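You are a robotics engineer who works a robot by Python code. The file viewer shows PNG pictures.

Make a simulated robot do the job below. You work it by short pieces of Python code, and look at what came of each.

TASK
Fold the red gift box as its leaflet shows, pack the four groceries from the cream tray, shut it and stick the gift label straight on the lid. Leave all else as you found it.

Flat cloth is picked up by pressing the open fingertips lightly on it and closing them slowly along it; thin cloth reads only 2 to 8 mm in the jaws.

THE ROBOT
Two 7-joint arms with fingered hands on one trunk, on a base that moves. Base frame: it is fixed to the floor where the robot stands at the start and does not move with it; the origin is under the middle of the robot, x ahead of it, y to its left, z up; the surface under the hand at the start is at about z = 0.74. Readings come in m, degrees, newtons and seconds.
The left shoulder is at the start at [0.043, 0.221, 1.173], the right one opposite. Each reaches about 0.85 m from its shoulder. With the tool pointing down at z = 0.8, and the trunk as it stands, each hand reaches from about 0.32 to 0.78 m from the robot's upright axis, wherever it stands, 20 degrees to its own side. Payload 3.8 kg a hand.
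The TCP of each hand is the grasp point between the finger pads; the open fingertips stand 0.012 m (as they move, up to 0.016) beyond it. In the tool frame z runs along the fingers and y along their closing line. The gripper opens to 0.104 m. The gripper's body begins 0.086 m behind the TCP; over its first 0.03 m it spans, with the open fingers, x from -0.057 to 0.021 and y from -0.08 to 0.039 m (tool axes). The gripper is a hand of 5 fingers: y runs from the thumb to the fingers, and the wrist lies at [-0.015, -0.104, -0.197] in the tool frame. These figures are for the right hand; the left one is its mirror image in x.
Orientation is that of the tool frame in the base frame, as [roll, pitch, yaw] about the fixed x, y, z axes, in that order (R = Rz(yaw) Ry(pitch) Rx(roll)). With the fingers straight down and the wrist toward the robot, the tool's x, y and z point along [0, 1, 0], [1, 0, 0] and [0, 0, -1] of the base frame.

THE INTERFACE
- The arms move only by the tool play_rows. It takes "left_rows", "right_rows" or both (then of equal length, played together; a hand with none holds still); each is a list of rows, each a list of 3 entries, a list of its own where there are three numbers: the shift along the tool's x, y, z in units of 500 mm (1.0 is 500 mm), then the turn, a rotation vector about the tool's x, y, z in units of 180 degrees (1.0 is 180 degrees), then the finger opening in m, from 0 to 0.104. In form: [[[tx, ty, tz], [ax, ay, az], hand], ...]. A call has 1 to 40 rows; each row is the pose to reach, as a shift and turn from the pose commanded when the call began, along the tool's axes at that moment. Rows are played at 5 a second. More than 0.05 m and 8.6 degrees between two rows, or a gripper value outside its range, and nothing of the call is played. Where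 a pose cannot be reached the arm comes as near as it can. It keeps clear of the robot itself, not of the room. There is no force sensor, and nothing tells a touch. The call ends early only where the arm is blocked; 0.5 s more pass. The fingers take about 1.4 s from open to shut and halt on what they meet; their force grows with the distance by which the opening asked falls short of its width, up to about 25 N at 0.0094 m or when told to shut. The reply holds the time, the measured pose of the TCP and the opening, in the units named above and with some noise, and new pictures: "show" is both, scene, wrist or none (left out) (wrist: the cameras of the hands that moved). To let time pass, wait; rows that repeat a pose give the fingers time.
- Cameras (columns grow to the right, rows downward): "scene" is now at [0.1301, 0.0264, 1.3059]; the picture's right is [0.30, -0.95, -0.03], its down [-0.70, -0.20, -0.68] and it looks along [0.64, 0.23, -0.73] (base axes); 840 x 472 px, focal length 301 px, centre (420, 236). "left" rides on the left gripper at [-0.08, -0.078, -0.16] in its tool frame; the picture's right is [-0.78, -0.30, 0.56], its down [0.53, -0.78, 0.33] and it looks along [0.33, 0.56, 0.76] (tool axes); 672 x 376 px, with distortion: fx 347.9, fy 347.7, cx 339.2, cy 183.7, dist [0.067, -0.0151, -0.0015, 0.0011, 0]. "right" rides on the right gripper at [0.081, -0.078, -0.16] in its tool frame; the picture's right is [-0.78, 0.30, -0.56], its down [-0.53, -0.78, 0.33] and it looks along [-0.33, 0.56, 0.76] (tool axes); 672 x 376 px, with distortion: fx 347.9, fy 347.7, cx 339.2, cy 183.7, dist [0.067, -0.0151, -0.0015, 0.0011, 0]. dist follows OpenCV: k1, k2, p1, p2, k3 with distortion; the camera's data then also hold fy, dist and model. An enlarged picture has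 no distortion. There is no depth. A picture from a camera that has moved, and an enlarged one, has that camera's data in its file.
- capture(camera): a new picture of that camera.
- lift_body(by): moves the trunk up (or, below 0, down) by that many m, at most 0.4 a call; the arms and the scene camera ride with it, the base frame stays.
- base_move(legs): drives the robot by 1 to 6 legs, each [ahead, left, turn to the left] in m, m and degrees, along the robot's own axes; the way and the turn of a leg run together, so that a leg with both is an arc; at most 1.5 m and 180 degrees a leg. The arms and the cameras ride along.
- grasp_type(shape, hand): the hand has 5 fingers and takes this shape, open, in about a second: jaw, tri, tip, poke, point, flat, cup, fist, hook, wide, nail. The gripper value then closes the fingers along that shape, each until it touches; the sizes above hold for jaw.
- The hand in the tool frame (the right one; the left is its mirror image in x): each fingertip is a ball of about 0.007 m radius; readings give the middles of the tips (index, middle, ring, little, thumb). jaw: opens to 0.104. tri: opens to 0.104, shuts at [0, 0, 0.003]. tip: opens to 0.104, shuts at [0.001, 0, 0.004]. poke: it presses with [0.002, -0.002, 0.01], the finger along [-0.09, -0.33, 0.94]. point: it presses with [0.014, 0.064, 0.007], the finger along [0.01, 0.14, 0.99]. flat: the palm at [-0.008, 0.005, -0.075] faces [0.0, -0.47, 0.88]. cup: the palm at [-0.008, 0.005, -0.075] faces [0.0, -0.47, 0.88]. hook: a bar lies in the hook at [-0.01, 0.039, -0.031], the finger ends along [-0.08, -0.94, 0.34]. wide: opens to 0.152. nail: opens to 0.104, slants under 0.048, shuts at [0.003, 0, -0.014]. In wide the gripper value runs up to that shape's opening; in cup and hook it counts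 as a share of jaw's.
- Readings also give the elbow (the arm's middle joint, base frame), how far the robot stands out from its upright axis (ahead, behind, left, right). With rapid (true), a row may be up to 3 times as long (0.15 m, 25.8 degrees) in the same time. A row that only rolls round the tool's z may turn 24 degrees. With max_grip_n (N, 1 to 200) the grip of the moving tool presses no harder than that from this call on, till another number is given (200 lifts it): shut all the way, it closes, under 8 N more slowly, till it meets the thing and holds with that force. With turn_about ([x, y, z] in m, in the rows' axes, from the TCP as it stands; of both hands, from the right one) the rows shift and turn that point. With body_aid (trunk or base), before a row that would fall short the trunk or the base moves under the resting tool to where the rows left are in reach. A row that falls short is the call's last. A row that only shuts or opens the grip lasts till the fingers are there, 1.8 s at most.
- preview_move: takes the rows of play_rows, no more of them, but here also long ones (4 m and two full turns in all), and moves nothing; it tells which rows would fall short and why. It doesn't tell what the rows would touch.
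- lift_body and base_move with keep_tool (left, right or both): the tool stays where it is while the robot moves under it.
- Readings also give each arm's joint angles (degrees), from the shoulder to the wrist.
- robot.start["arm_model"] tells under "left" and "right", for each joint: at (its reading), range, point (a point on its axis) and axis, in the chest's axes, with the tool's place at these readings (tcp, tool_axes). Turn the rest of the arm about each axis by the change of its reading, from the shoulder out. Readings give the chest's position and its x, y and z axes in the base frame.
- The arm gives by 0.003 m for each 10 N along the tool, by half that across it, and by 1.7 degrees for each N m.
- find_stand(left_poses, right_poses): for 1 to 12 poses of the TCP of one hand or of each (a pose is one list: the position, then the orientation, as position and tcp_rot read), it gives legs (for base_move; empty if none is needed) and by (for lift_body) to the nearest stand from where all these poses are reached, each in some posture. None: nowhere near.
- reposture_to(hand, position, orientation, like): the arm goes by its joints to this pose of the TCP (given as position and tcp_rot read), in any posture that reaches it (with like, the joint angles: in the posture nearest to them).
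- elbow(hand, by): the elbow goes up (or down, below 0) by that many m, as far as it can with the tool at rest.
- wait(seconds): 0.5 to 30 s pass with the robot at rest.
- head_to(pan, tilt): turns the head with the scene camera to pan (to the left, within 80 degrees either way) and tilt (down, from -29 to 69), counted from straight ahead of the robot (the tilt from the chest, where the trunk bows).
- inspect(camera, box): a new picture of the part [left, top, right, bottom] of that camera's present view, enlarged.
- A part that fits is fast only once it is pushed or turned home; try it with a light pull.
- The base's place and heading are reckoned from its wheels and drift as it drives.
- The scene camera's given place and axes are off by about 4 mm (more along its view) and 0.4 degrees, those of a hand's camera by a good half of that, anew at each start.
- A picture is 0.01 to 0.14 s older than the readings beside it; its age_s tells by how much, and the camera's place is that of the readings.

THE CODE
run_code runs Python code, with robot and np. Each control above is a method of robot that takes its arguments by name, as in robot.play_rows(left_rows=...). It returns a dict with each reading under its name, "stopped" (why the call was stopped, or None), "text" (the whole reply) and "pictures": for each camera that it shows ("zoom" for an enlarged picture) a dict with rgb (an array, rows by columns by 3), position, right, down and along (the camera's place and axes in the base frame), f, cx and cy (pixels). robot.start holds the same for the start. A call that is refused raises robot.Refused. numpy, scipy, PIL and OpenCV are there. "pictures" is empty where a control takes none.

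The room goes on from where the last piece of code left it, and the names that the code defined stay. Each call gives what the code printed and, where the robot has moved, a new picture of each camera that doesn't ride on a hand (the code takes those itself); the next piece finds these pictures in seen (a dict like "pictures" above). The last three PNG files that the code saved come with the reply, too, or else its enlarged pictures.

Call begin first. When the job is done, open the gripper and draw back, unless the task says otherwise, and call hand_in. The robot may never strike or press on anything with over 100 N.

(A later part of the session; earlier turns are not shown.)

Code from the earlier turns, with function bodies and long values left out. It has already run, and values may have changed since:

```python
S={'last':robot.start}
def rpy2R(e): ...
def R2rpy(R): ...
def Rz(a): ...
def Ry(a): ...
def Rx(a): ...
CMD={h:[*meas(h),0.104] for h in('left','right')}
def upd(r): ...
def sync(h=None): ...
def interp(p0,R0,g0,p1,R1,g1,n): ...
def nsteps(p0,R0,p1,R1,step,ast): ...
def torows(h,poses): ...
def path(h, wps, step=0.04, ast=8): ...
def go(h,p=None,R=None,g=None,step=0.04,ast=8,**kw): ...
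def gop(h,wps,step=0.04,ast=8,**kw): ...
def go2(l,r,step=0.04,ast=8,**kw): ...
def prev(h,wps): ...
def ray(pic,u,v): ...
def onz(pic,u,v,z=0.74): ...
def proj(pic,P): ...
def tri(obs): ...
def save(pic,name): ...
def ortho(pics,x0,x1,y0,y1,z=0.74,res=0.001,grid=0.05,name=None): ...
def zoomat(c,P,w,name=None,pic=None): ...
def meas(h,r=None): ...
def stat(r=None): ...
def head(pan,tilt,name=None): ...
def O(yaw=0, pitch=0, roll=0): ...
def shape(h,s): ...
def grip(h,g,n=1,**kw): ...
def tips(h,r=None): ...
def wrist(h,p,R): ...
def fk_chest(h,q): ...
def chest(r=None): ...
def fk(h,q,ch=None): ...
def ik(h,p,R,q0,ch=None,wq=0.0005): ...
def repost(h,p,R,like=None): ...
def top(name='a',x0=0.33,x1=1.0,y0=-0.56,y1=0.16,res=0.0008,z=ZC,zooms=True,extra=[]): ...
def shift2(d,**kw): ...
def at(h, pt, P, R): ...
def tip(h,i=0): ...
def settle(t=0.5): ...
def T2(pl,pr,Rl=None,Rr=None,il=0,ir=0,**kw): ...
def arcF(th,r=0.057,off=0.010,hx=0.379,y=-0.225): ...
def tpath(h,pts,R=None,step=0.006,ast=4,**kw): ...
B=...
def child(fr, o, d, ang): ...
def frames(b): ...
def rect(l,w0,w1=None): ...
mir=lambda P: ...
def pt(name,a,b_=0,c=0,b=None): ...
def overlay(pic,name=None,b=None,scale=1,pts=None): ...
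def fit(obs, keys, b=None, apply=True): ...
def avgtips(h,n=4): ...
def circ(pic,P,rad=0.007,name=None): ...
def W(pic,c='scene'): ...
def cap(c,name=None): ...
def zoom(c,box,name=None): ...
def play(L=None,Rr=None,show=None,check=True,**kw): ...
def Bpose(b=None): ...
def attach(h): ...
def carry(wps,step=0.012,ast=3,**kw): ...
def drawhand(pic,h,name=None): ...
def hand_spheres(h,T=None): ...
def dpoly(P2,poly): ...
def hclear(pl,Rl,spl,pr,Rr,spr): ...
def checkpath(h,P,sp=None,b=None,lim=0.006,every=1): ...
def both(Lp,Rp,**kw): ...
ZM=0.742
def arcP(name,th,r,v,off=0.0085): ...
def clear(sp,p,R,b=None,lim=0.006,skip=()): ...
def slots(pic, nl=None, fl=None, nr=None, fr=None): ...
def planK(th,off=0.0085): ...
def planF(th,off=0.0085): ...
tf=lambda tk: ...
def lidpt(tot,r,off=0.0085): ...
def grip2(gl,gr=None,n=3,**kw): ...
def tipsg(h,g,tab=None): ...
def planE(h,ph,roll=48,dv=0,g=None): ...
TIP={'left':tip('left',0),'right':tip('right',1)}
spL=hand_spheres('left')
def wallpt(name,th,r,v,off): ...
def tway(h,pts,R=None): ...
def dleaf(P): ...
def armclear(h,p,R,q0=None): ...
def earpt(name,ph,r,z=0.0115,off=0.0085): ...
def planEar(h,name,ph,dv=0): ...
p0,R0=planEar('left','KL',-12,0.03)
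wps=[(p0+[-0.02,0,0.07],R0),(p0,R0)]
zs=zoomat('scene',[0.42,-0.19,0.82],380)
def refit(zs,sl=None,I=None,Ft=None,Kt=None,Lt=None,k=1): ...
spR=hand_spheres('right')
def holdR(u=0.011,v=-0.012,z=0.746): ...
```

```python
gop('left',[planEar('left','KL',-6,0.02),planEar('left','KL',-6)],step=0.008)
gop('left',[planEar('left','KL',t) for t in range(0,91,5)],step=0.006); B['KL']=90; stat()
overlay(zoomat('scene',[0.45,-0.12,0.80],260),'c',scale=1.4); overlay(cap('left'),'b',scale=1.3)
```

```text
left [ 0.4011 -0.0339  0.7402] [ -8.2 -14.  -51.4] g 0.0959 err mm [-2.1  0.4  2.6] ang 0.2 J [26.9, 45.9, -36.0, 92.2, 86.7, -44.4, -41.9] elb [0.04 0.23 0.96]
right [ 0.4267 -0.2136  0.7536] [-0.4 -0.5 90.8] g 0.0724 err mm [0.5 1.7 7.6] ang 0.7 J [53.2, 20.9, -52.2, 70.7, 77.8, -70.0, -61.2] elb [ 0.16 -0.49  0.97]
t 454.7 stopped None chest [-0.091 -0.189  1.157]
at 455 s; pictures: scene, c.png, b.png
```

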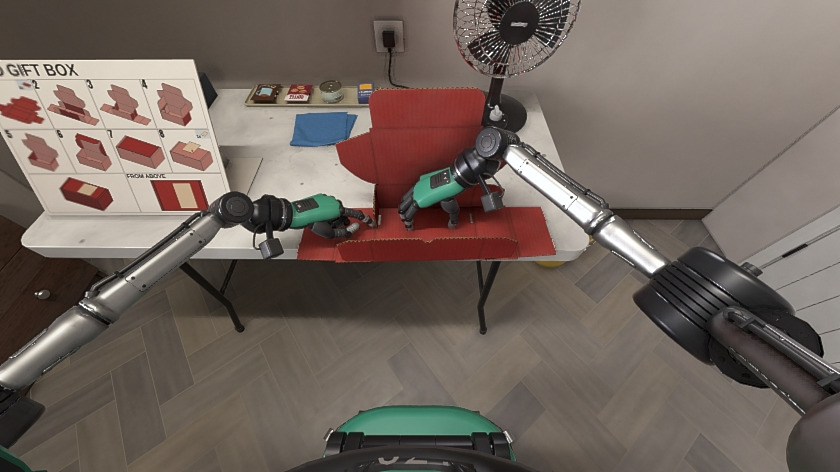

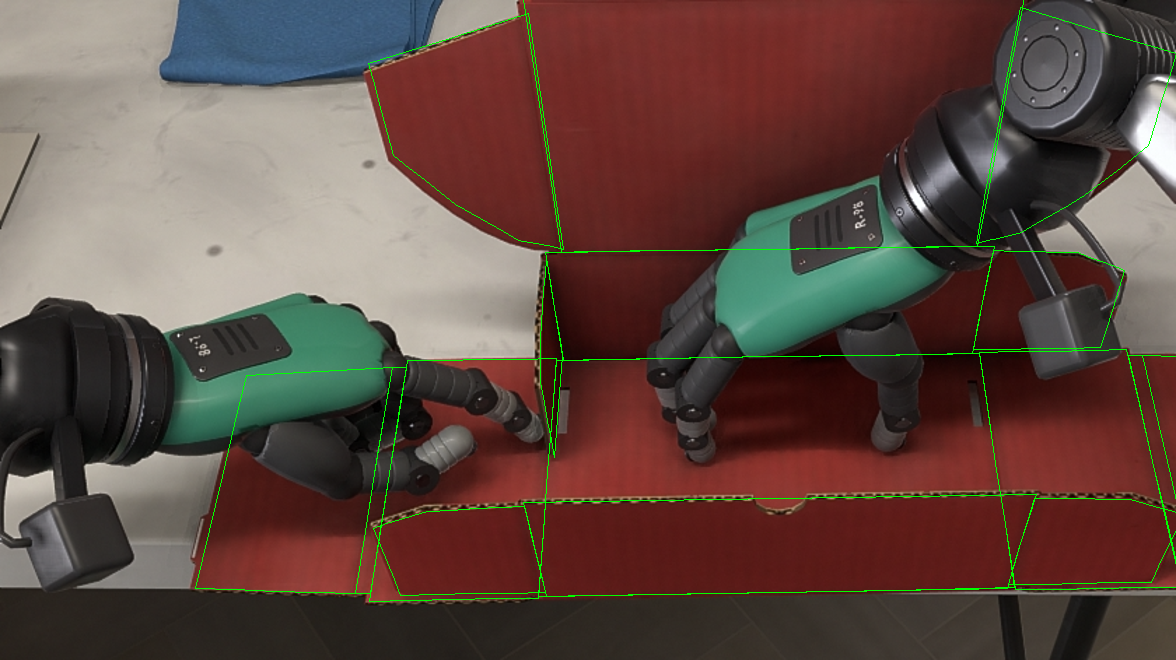

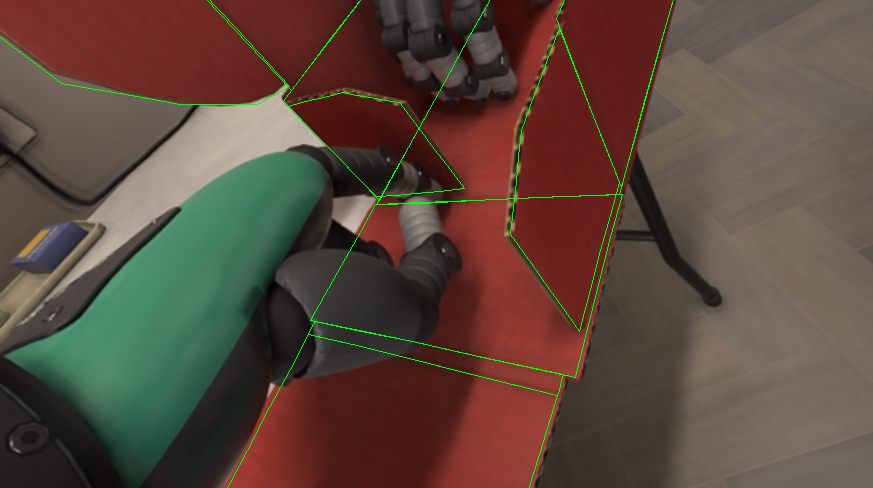

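```python
def planEar(h,name,ph,dv=0):
    s=1 if h=='left' else -1; r=np.interp(ph,[0,30,90,130],[0.060,0.055,0.052,0.052])
    if name[0]=='K': R=Ry(np.interp(ph,[0,90],[25,10]))@O(-s*np.interp(ph,[0,90,120],[50,55,70]),20)
    else: R=O(-s*np.interp(ph,[0,70,130],[55,70,85]),18)
    R=Rz(B['yaw'])@R
    P=earpt(name,ph,r); P[2]=ZM+0.0125; P[1]+=s*dv
    return at(h,TIP[h],P,R),R
for ph in(100,115,132):
    b=dict(B); b['KL']=ph; print(clear(spL,*planEar('left','KL',ph),b,0.005),hclear(*planEar('left','KL',ph),spL,*meas('right'),spR))
gop('left',[planEar('left','KL',t) for t in list(range(94,133,4))+[132]],step=0.006); B['KL']=132
overlay(zoomat('scene',[0.45,-0.12,0.80],260),'a',scale=1.2)
gop('left',[planEar('left','KL',t) for t in(120,105,90)]+[planEar('left','KL',90,0.04)],step=0.01); settle(1); B['KL']=85
zs=zoomat('scene',[0.45,-0.12,0.80],260); overlay(zs,'c',scale=1.4); overlay(cap('left'),'b',scale=1.3)
```

```text
['base:indexTip 4', 'KL:indexTip 1', 'SL:indexTip 5'] (51, 'index', 'middle')
['base:indexTip 4', 'KL:indexTip 0'] (38, 'index', 'middle')
['base:indexTip 4', 'KL:indexTip 0'] (25, 'index', 'middle')
at 461 s; pictures: scene, a.png, c.png, b.png
```

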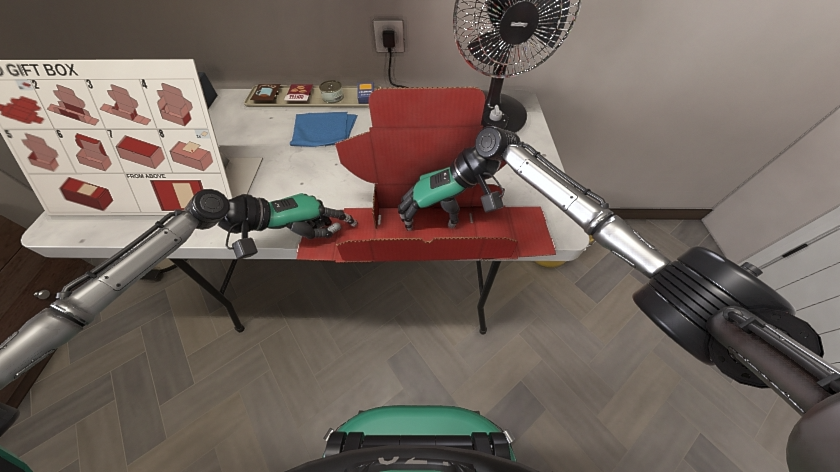

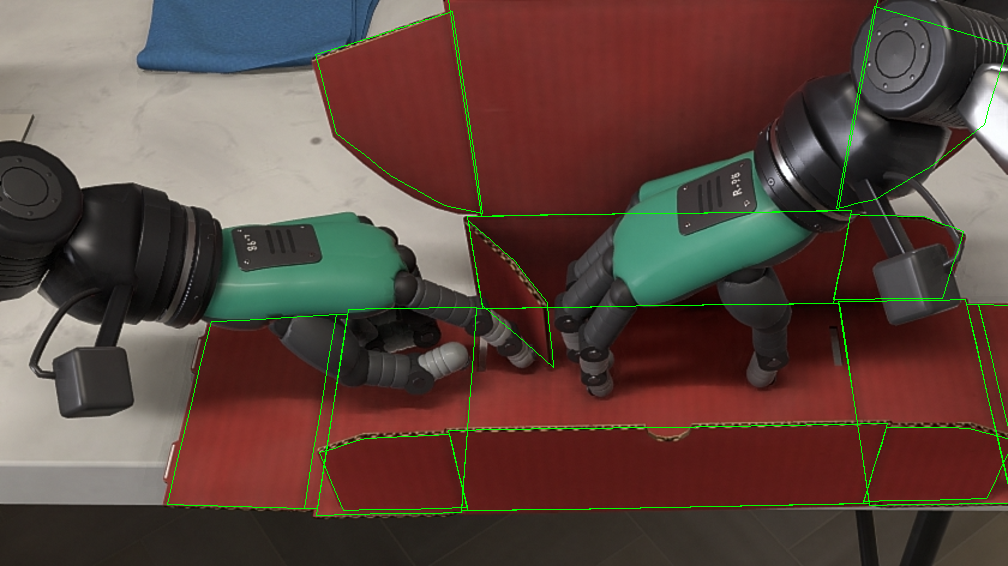

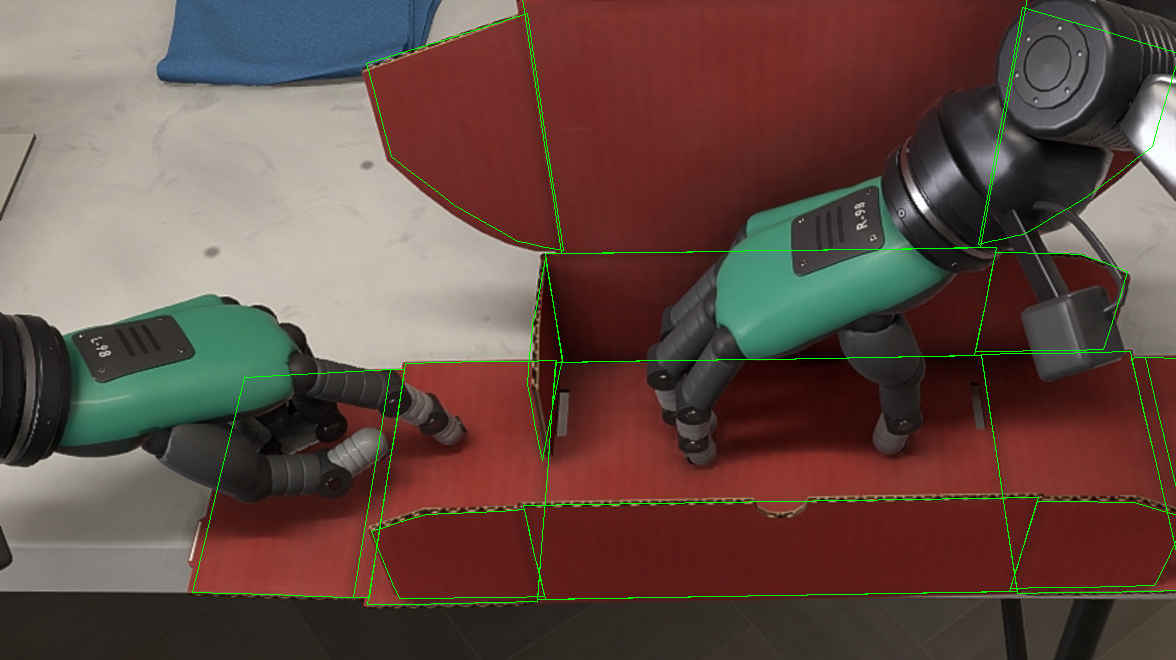

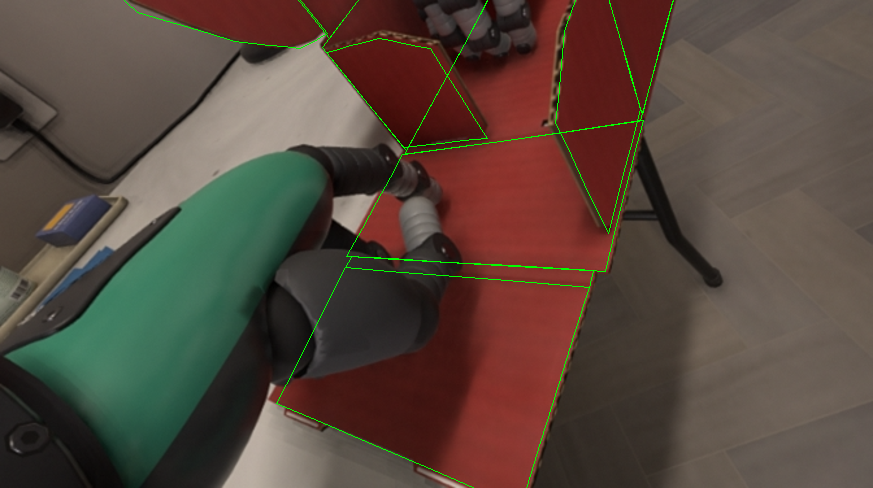

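```python
B['KL']=87
p0,R0=planEar('left','FL',-15)
wps=[(CMD['left'][0]+[0,0.06,0.02],),(p0+[0,0.065,0.02],R0),(p0,R0)]
checkpath('left',path('left',wps,0.01),lim=0.005)
for ph in(0,30,60,90,110,132):
    b=dict(B); b['FL']=ph; print(ph,clear(spL,*planEar('left','FL',ph),b,0.004),hclear(*planEar('left','FL',ph),spL,*meas('right'),spR))
gop('left',wps,step=0.02); settle(); sync('left'); TIP['left']=tip('left')
gop('left',[planEar('left','FL',t) for t in range(-10,61,5)],step=0.006); B['FL']=60; stat()
overlay(zoomat('scene',[0.42,-0.12,0.80],260),'c',scale=1.4); overlay(cap('left'),'b',scale=1.3)
```

```text
0 ['FL:indexTip -0'] (138, 'index', 'index')
30 ['FL:indexTip -0'] (118, 'index', 'index')
60 ['FL:indexTip 0'] (94, 'index', 'index')
90 ['FL:indexTip 1'] (66, 'index', 'index')
110 ['FL:indexTip 1'] (49, 'index', 'index')
132 ['FL:indexTip 1'] (36, 'index', 'index')
left [ 0.3766 -0.0049  0.7345] [ -0.2 -18.  -66.7] g 0.0 err mm [ 2.   0.2 -0.1] ang 0.2 J [20.9, 48.9, -30.6, 91.5, 100.4, -49.2, -69.3] elb [0.02 0.24 0.96]
right [ 0.4268 -0.2135  0.7536] [-0.4 -0.5 90.8] g 0.0724 err mm [0.6 1.7 7.6] ang 0.7 J [53.1, 20.8, -52.2, 70.5, 77.8, -69.9, -61.4] elb [ 0.16 -0.49  0.97]
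t 469.8 stopped None chest [-0.092 -0.191  1.158]
at 470 s; pictures: scene, c.png, b.png
```

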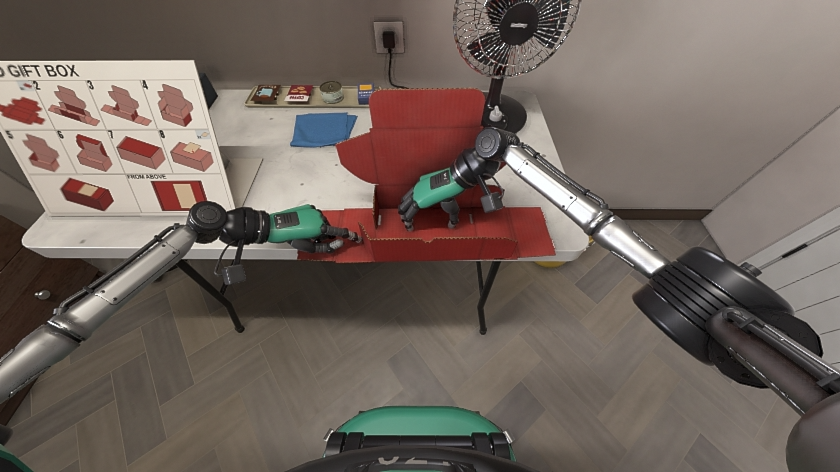

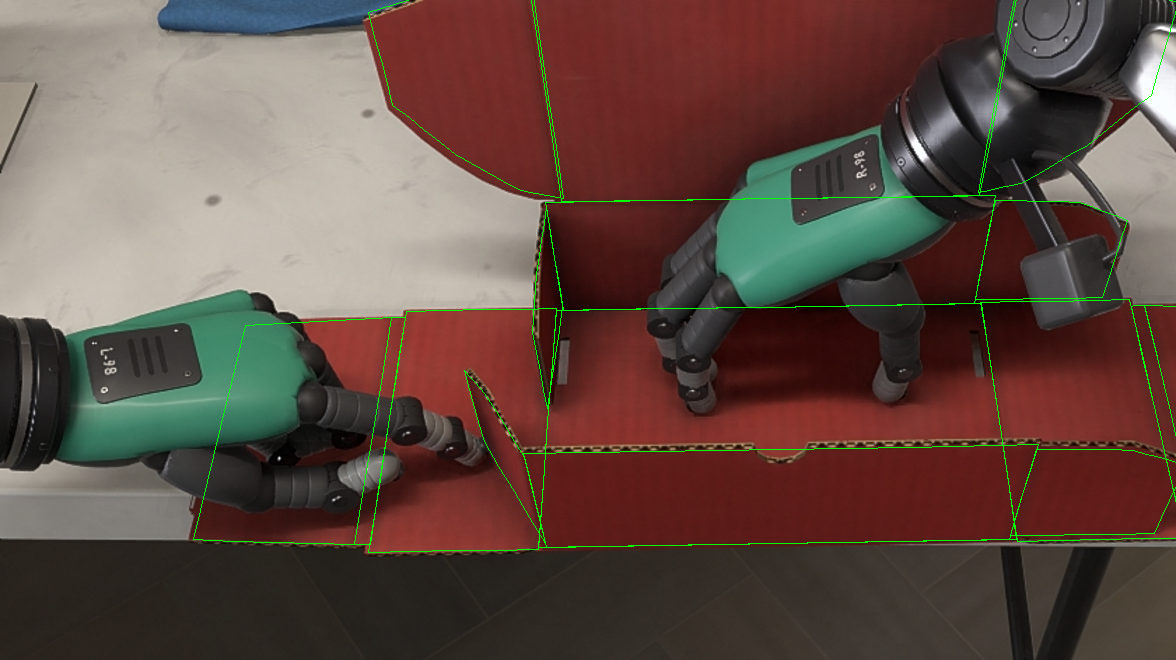

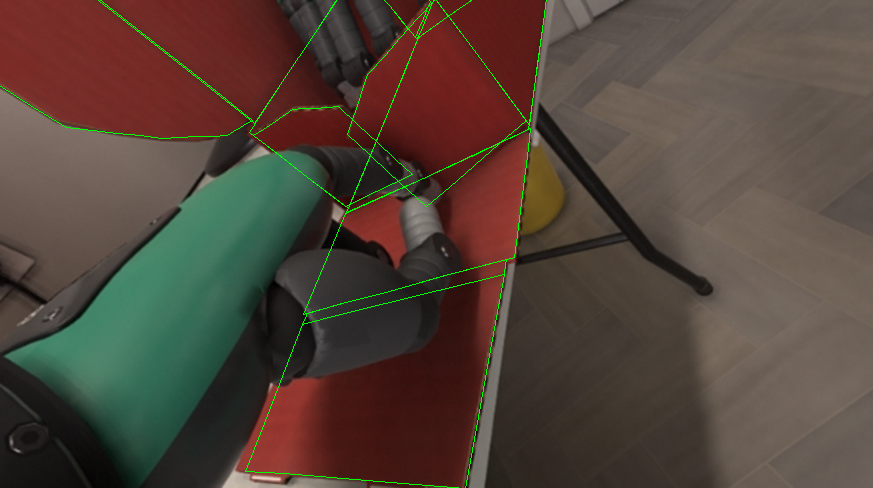

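```python
gop('left',[planEar('left','FL',t) for t in list(range(64,133,4))+[132]],step=0.006); B['FL']=132
overlay(zoomat('scene',[0.42,-0.12,0.80],260),'a',scale=1.2)
gop('left',[planEar('left','FL',t) for t in(120,105,90)]+[planEar('left','FL',90,0.05)],step=0.01); settle(1); B['FL']=87
zs=zoomat('scene',[0.42,-0.12,0.80],260); overlay(zs,'c',scale=1.4); overlay(cap('left'),'b',scale=1.3)
```

```text
at 477 s; pictures: scene, a.png, c.png, b.png
```

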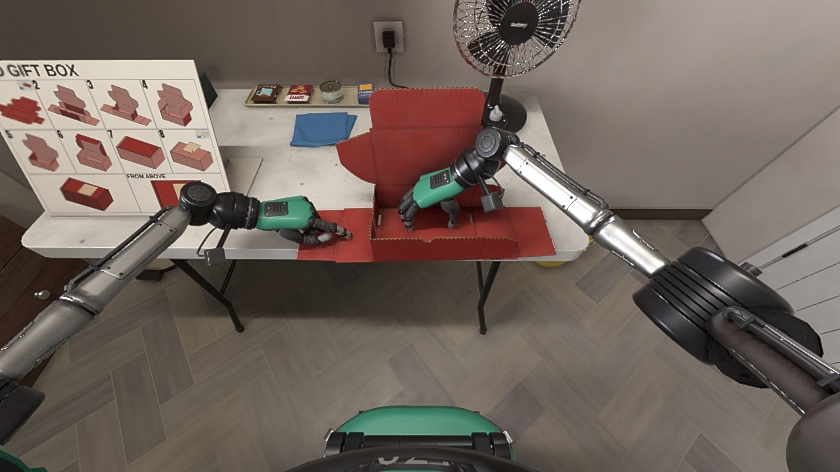

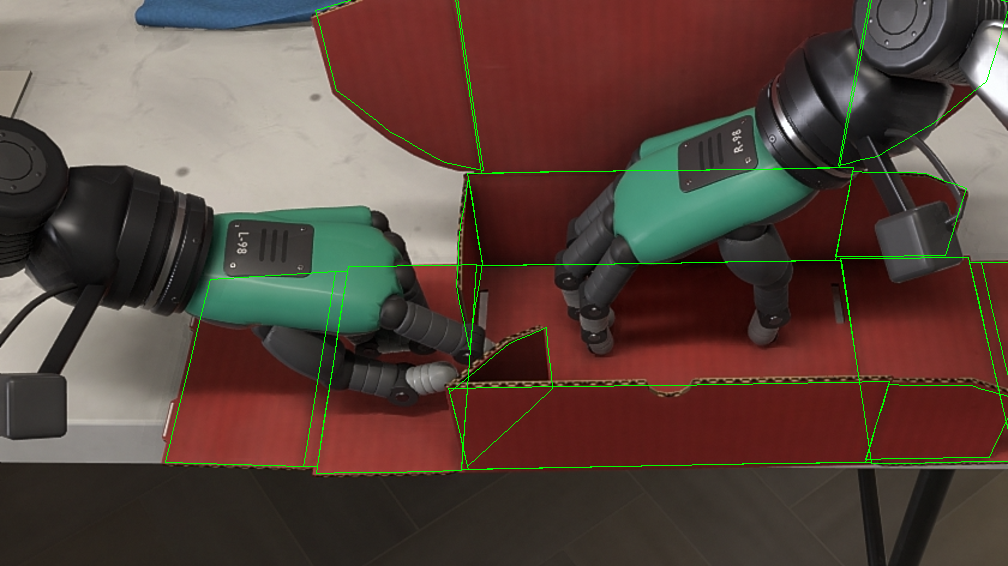

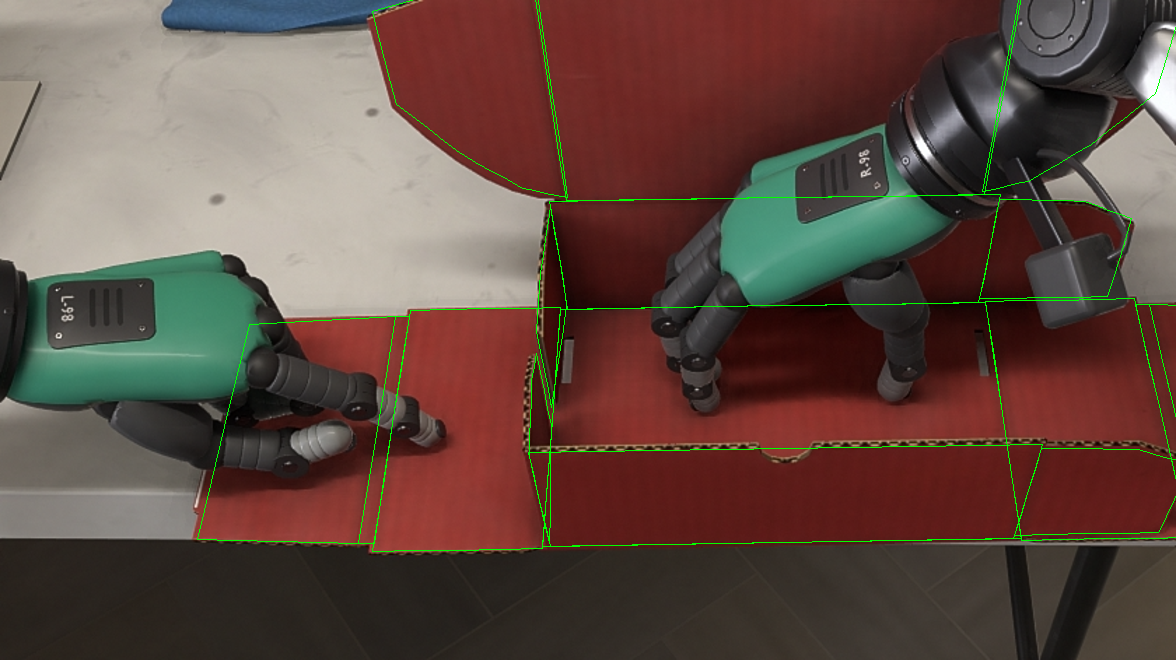

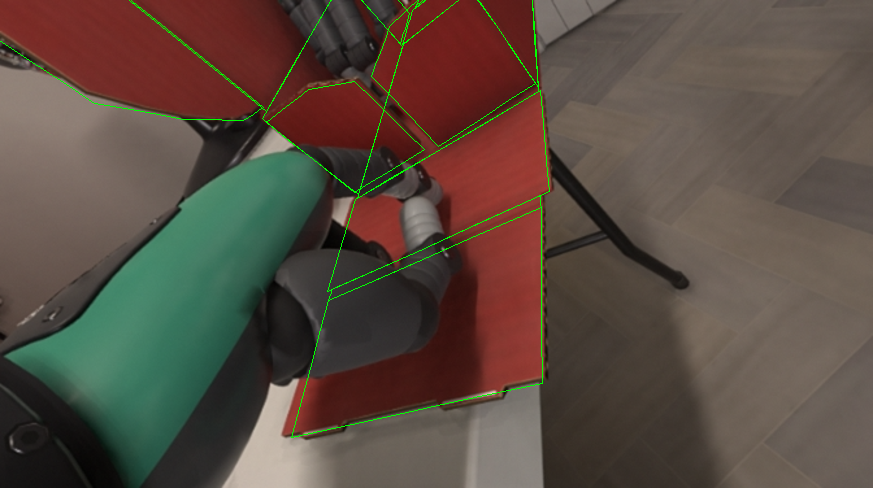

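```python
B['FL']=85
def release(h,out=0.22):
    s=1 if h=='left' else -1
    p=CMD[h][0].copy(); go(h,[p[0],p[1],0.768],step=0.008)
    c,Rb=Bpose(); q=Rb.T@(CMD[h][0]-c)
    gop(h,[(pt('base',-0.015,q[1],0.035),),(pt('base',-0.018,q[1],0.115),),(pt('base',-0.03,s*out,0.115),)],step=0.025)
def hold(h,u=0.011,v=0.012,z=0.746):
    s=1 if h=='left' else -1; R=O(-s*90+B['yaw'],0)
    wps=[(pt('base',-0.025,s*0.17,0.115),R),(pt('base',-0.018,s*v,0.115),),(pt('base',-0.018,s*v,0.03),)]
    checkpath(h,path(h,wps,0.02),lim=0.005); gop(h,wps,step=0.025); settle(); sync(h)
    go(h,pt('base',u,s*v,0.024),step=0.006); p=CMD[h][0].copy(); p[2]=z; go(h,p,step=0.008)
release('right',0.26)
gop('left',[(CMD['left'][0]+[0,0.02,0.06],),(pt('base',-0.04,0.21,0.115),O(-80,0))],step=0.025)
shape('left','jaw'); shape('right','point'); grip2(0.075,0.0); settle(); sync(); TIP['right']=tip('right'); spR=hand_spheres('right'); spL=hand_spheres('left')
hold('left'); stat()
overlay(zoomat('scene',[0.42,-0.19,0.82],380),'a',scale=1.4)
```

```text
jaw 0.0983 [[-0.0056, 0.0586, 0.003], [0.0111, 0.0545, 0.004], [0.0273, 0.0481, 0.0035], [0.0437, 0.0475, -0.0147], [-0.0023, -0.0513, 0.0036]]
point 0.0 [[0.0157, 0.067, -0.0019], [-0.0097, -0.0079, -0.0518], [-0.025, -0.0116, -0.0567], [-0.0382, -0.0097, -0.0624], [0.0172, 0.0339, -0.0267]]
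left [ 0.4265 -0.1919  0.754 ] [  0.4  -0.5 -88.6] g 0.0735 err mm [ 0.9 -0.6  8. ] ang 0.9 J [53.9, 18.2, -54.1, 70.1, 75.7, -67.5, -56.6] elb [0.17 0.1  0.97]
right [ 0.3885 -0.4648  0.8555] [-0.1  0.1 90.8] g 0.0 err mm [-1.7 -0.4  0.6] ang 0.1 J [47.3, 54.5, -35.8, 86.4, 98.0, -86.1, -72.9] elb [ 0.09 -0.64  1.03]
t 495.0 stopped None chest [-0.092 -0.189  1.157]
at 495 s; pictures: scene, a.png
```

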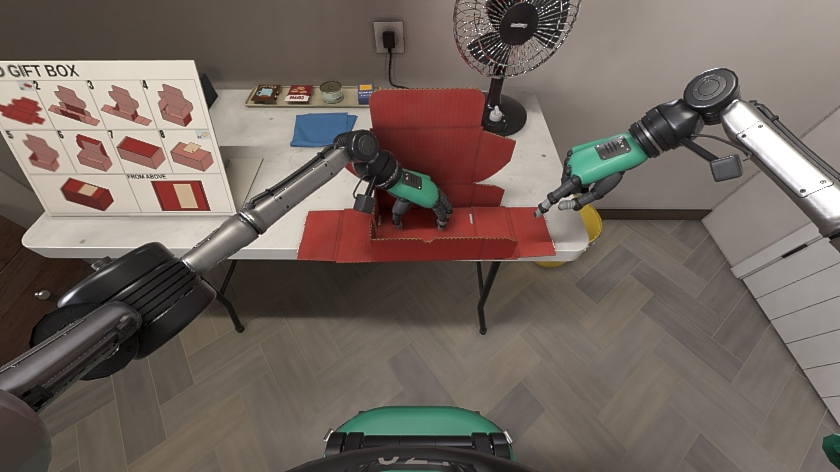

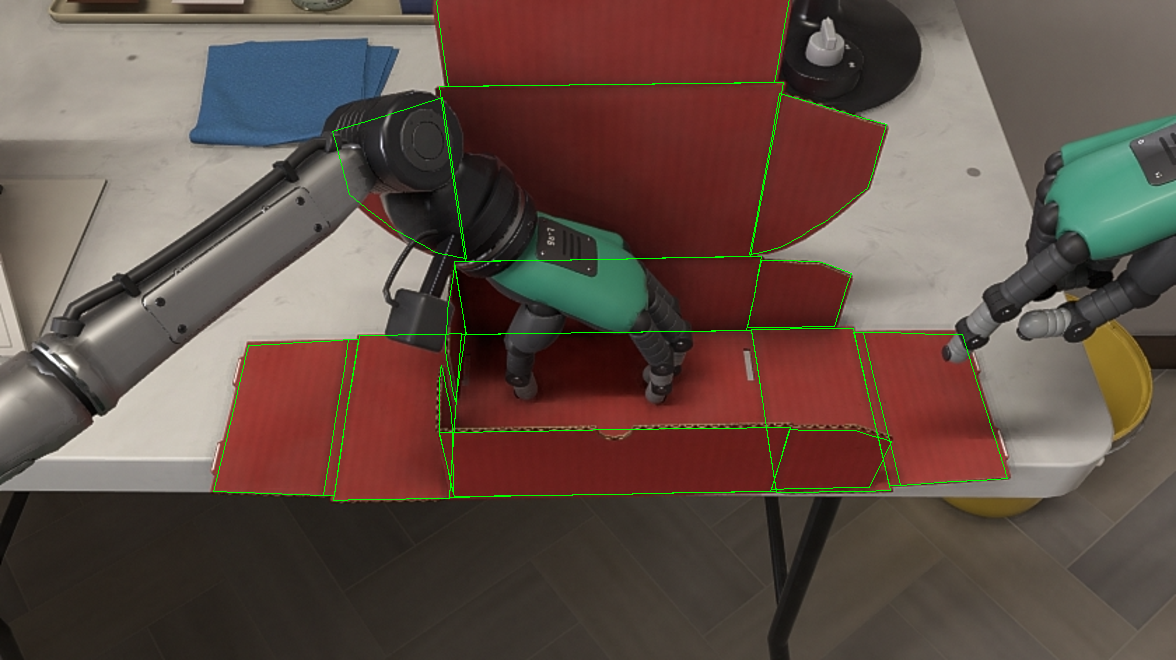

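```python
p0,R0=planEar('right','KR',-12,0.03)
wps=[(p0+[-0.02,-0.01,0.07],R0),(p0,R0)]
checkpath('right',path('right',wps+[planEar('right','KR',-12)],0.01),lim=0.004)
gop('right',wps,step=0.025); settle(); sync('right'); TIP['right']=tip('right'); gop('right',[planEar('right','KR',-10)],step=0.008)
gop('right',[planEar('right','KR',t) for t in range(-5,61,5)],step=0.006); B['KR']=60; stat()
overlay(zoomat('scene',[0.45,-0.29,0.80],260),'c',scale=1.4); overlay(cap('right'),'b',scale=1.3)
```

```text
left [ 0.4266 -0.1916  0.754 ] [  0.2  -0.2 -88.6] g 0.0734 err mm [ 0.9 -0.3  8. ] ang 0.5 J [54.1, 18.2, -54.2, 70.2, 75.6, -67.8, -56.3] elb [0.17 0.1  0.97]
right [ 0.418  -0.3989  0.7392] [ 11.9 -10.5  50.7] g 0.096 err mm [ 0.6 -1.2  0.3] ang 0.7 J [31.7, 46.2, -34.2, 81.8, 94.3, -53.8, -48.4] elb [ 0.06 -0.61  0.96]
t 502.9 stopped None chest [-0.092 -0.189  1.156]
at 503 s; pictures: scene, c.png, b.png
```

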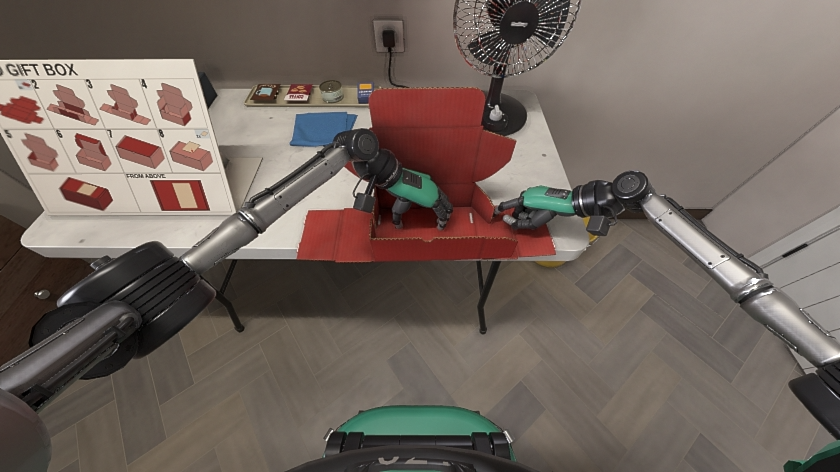

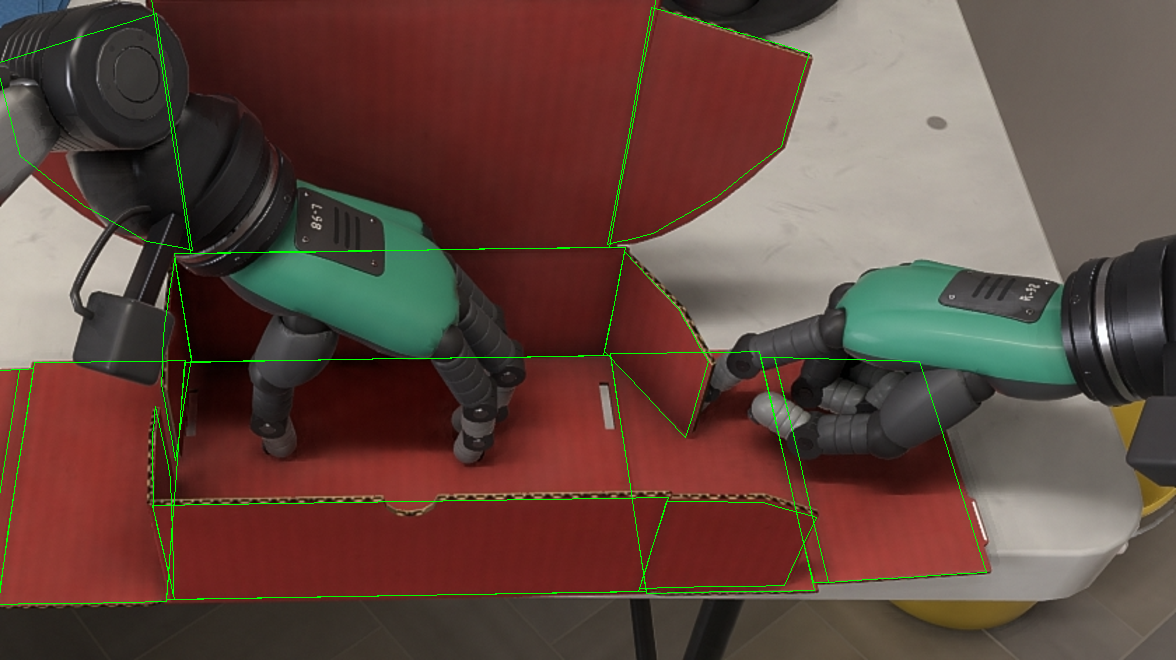

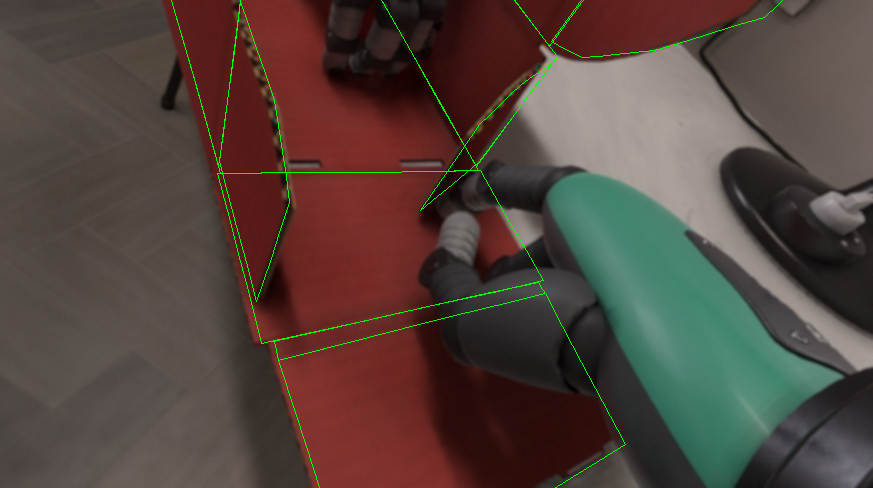

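```python
gop('right',[planEar('right','KR',t) for t in list(range(64,133,4))+[132]],step=0.006)
gop('right',[planEar('right','KR',t) for t in(120,105,90)]+[planEar('right','KR',90,0.04)],step=0.01); B['KR']=86
overlay(zoomat('scene',[0.43,-0.29,0.80],260),'a',scale=1.2)
p0,R0=planEar('right','FR',-15)
wps=[(CMD['right'][0]+[0,-0.06,0.02],),(p0+[0,-0.065,0.02],R0),(p0,R0)]
checkpath('right',path('right',wps,0.01),lim=0.005)
gop('right',wps,step=0.02); settle(); sync('right'); TIP['right']=tip('right')
gop('right',[planEar('right','FR',t) for t in range(-10,61,5)],step=0.006); B['FR']=60; stat()
overlay(zoomat('scene',[0.42,-0.29,0.80],260),'c',scale=1.4)
```

```text
left [ 0.4267 -0.1916  0.754 ] [  0.2  -0.2 -88.6] g 0.0734 err mm [ 1.  -0.3  8. ] ang 0.5 J [54.1, 18.2, -54.2, 70.3, 75.6, -67.8, -56.2] elb [0.17 0.1  0.97]
right [ 0.3841 -0.4021  0.7348] [  0.1 -18.1  68.9] g 0.0001 err mm [ 1.1  1.  -0.3] ang 0.2 J [22.5, 49.2, -28.7, 86.4, 104.5, -54.5, -75.6] elb [ 0.03 -0.62  0.96]
t 517.3 stopped None chest [-0.09  -0.19   1.156]
at 517 s; pictures: scene, a.png, c.png
```

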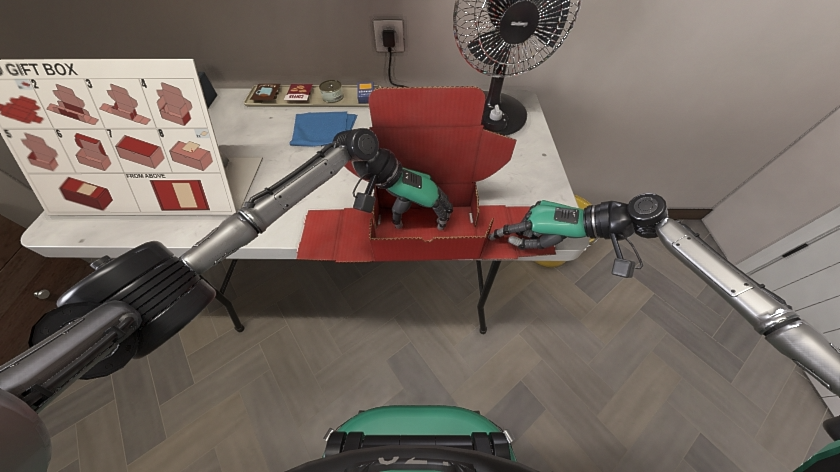

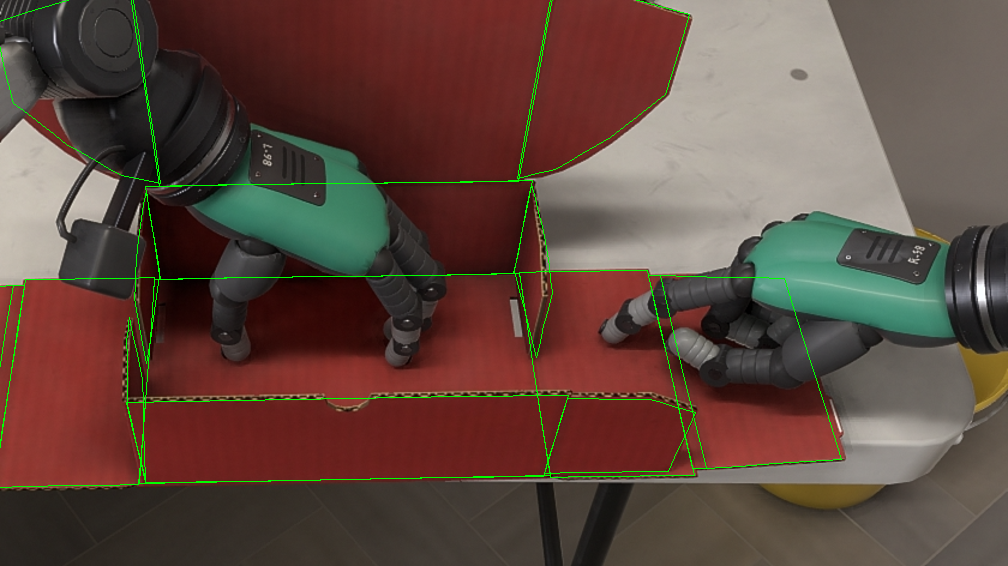

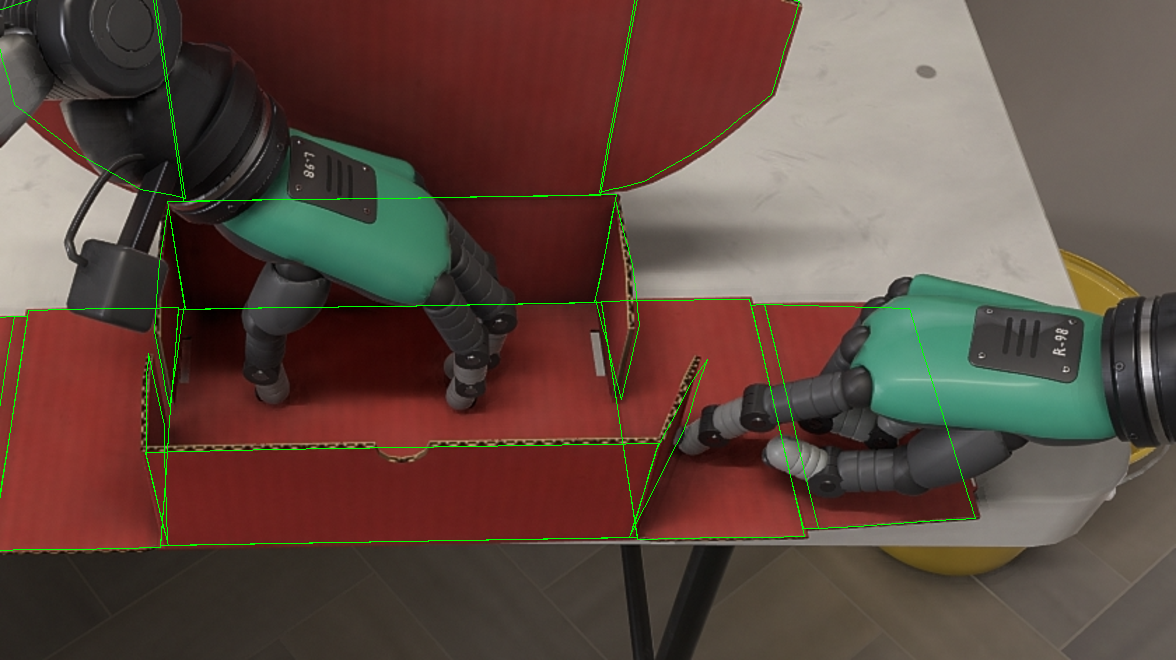

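```python
gop('right',[planEar('right','FR',t) for t in list(range(64,132,4))+[131]],step=0.006)
gop('right',[planEar('right','FR',t) for t in(120,105,90)]+[planEar('right','FR',90,0.05)],step=0.01); B['FR']=87; settle(1)
overlay(zoomat('scene',[0.42,-0.29,0.80],260),'c',scale=1.4)
def planS(h,th,du=0):
    s=1 if h=='left' else -1; n='SL' if s==1 else 'SR'
    yaw=np.interp(th,[0,30,60,90],[25,35,55,70]); pit=np.interp(th,[0,30,60,90],[58,55,45,35])
    u=np.interp(th,[0,30,60,90],[-0.060,-0.058,-0.052,-0.035])+du
    R=Rz(B['yaw'])@O(-s*yaw,pit)
    return at(h,TIP[h],arcP(n,th,0.062,-s*u),R),R
q=S['last']['right_joint angles']
for th in(-18,-10,0,15,30,45,60,75,90):
    b=dict(B); b['SR']=max(th,0); p,R=planS('right',th); a=armclear('right',p,R,q); q=a[0]; print(th,p+R@TIP['right'],clear(spR,p,R,b),a)
```

```text
-18 [ 0.3582 -0.369   0.7148] [] (array([ -11.,    2.,   14.,   77.,  130.,  -54., -133.]), np.float64(0.0), 'leaf 589')
-10 [ 0.3582 -0.3722  0.7229] ['SR:index 4'] (array([ -12.,    2.,   14.,   80.,  130.,  -53., -132.]), np.float64(0.0), 'leaf 592')
0 [ 0.3583 -0.3747  0.7335] ['SR:index -5', 'PR:index 2'] (array([ -13.,    3.,   14.,   83.,  130.,  -52., -130.]), np.float64(0.0), 'leaf 594')
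15 [ 0.3593 -0.3747  0.7498] ['SR:index -4', 'PR:index 1', 'IR:index 5'] (array([ -13.,    8.,   12.,   86.,  128.,  -51., -123.]), np.float64(0.0), 'leaf 594')
30 [ 0.3602 -0.3706  0.7656] ['SR:index -2', 'PR:index 1', 'IR:index 3'] (array([ -13.,   13.,   10.,   89.,  126.,  -51., -117.]), np.float64(0.0), 'leaf 590')
45 [ 0.363  -0.3624  0.7798] ['SR:indexTip -0', 'PR:index 1', 'IR:index 2'] (array([ -10.,   23.,    6.,   90.,  122.,  -52., -106.]), np.float64(0.0), 'leaf 582')
60 [ 0.3658 -0.3509  0.7914] ['SR:indexTip -0', 'PR:index 3'] (array([ -3.,  31.,   1.,  89., 119., -56., -98.]), np.float64(0.0), 'leaf 571')
75 [ 0.374  -0.3366  0.7997] ['SR:indexTip -0', 'PR:index 6'] (array([  5.,  35.,  -5.,  88., 115., -60., -91.]), np.float64(0.0), 'leaf 556')
90 [ 0.3822 -0.3207  0.804 ] ['FR:indexTip 2', 'SR:indexTip 0'] (array([ 14.,  37., -11.,  85., 110., -65., -87.]), np.float64(0.0), 'leaf 539')
at 525 s; pictures: scene, c.png
```

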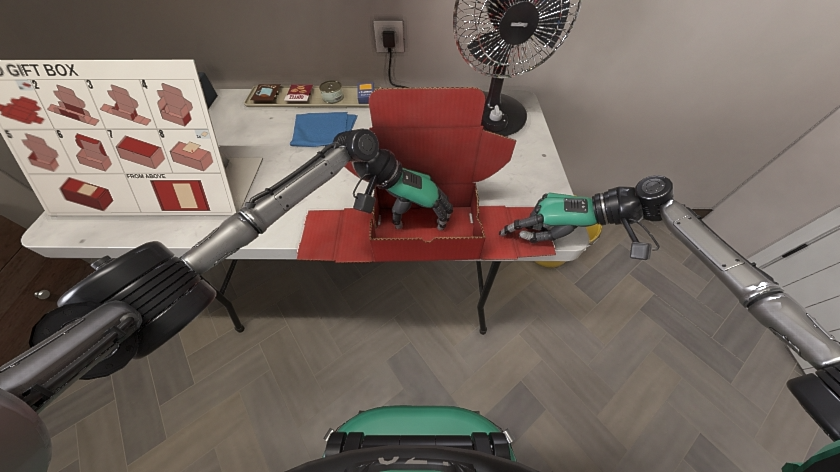

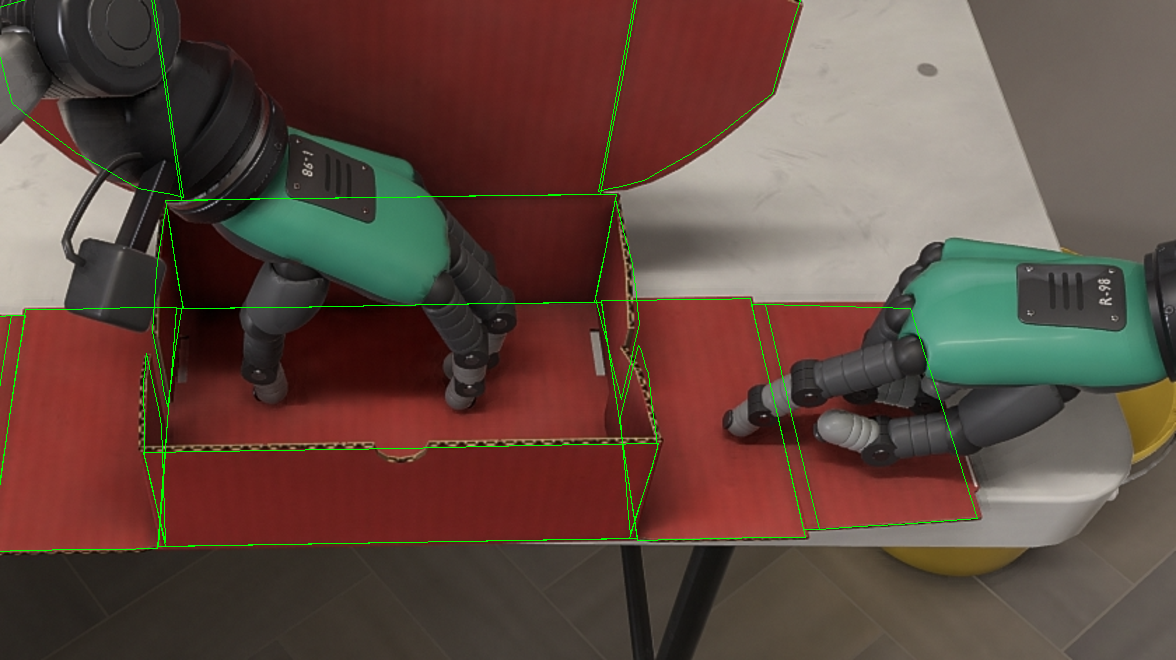

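```python
B['FR']=96
R2=O(80+B['yaw'],-8)
w=tway('right',[pt('base',-0.02,-0.17,0.09),(pt('base',-0.02,-0.12,0.105),R2),pt('base',-0.02,-0.078,0.10),pt('base',-0.02,-0.078,0.053)])
checkpath('right',path('right',w,0.01),lim=0.004); print(hclear(*meas('left'),spL,*w[-1],spR))
gop('right',w[:3],step=0.02); settle(); sync('right'); TIP['right']=tip('right')
tpath('right',[pt('base',-0.02,-0.078,0.053)],step=0.012)
b=dict(B); b['FR']=86; e=pt('FR',0.049,-0.052,0.0085,b=b); print(e,pt('base',-0.02,-0.098,0.053),clear(spR,at('right',TIP['right'],e,R2),R2,b))
tpath('right',[e],step=0.004); tpath('right',[pt('base',-0.02,-0.085,0.056),pt('base',-0.02,-0.085,0.11),pt('base',-0.04,-0.2,0.11)],step=0.015); B['FR']=87
overlay(zoomat('scene',[0.42,-0.29,0.80],260),'c',scale=1.4); overlay(cap('right'),'b',scale=1.3)
```

```text
(34, 'index', 'index')
[ 0.398  -0.3033  0.7934] [ 0.3969 -0.3019  0.795 ] ['FR:index -1']
at 534 s; pictures: scene, c.png, b.png
```

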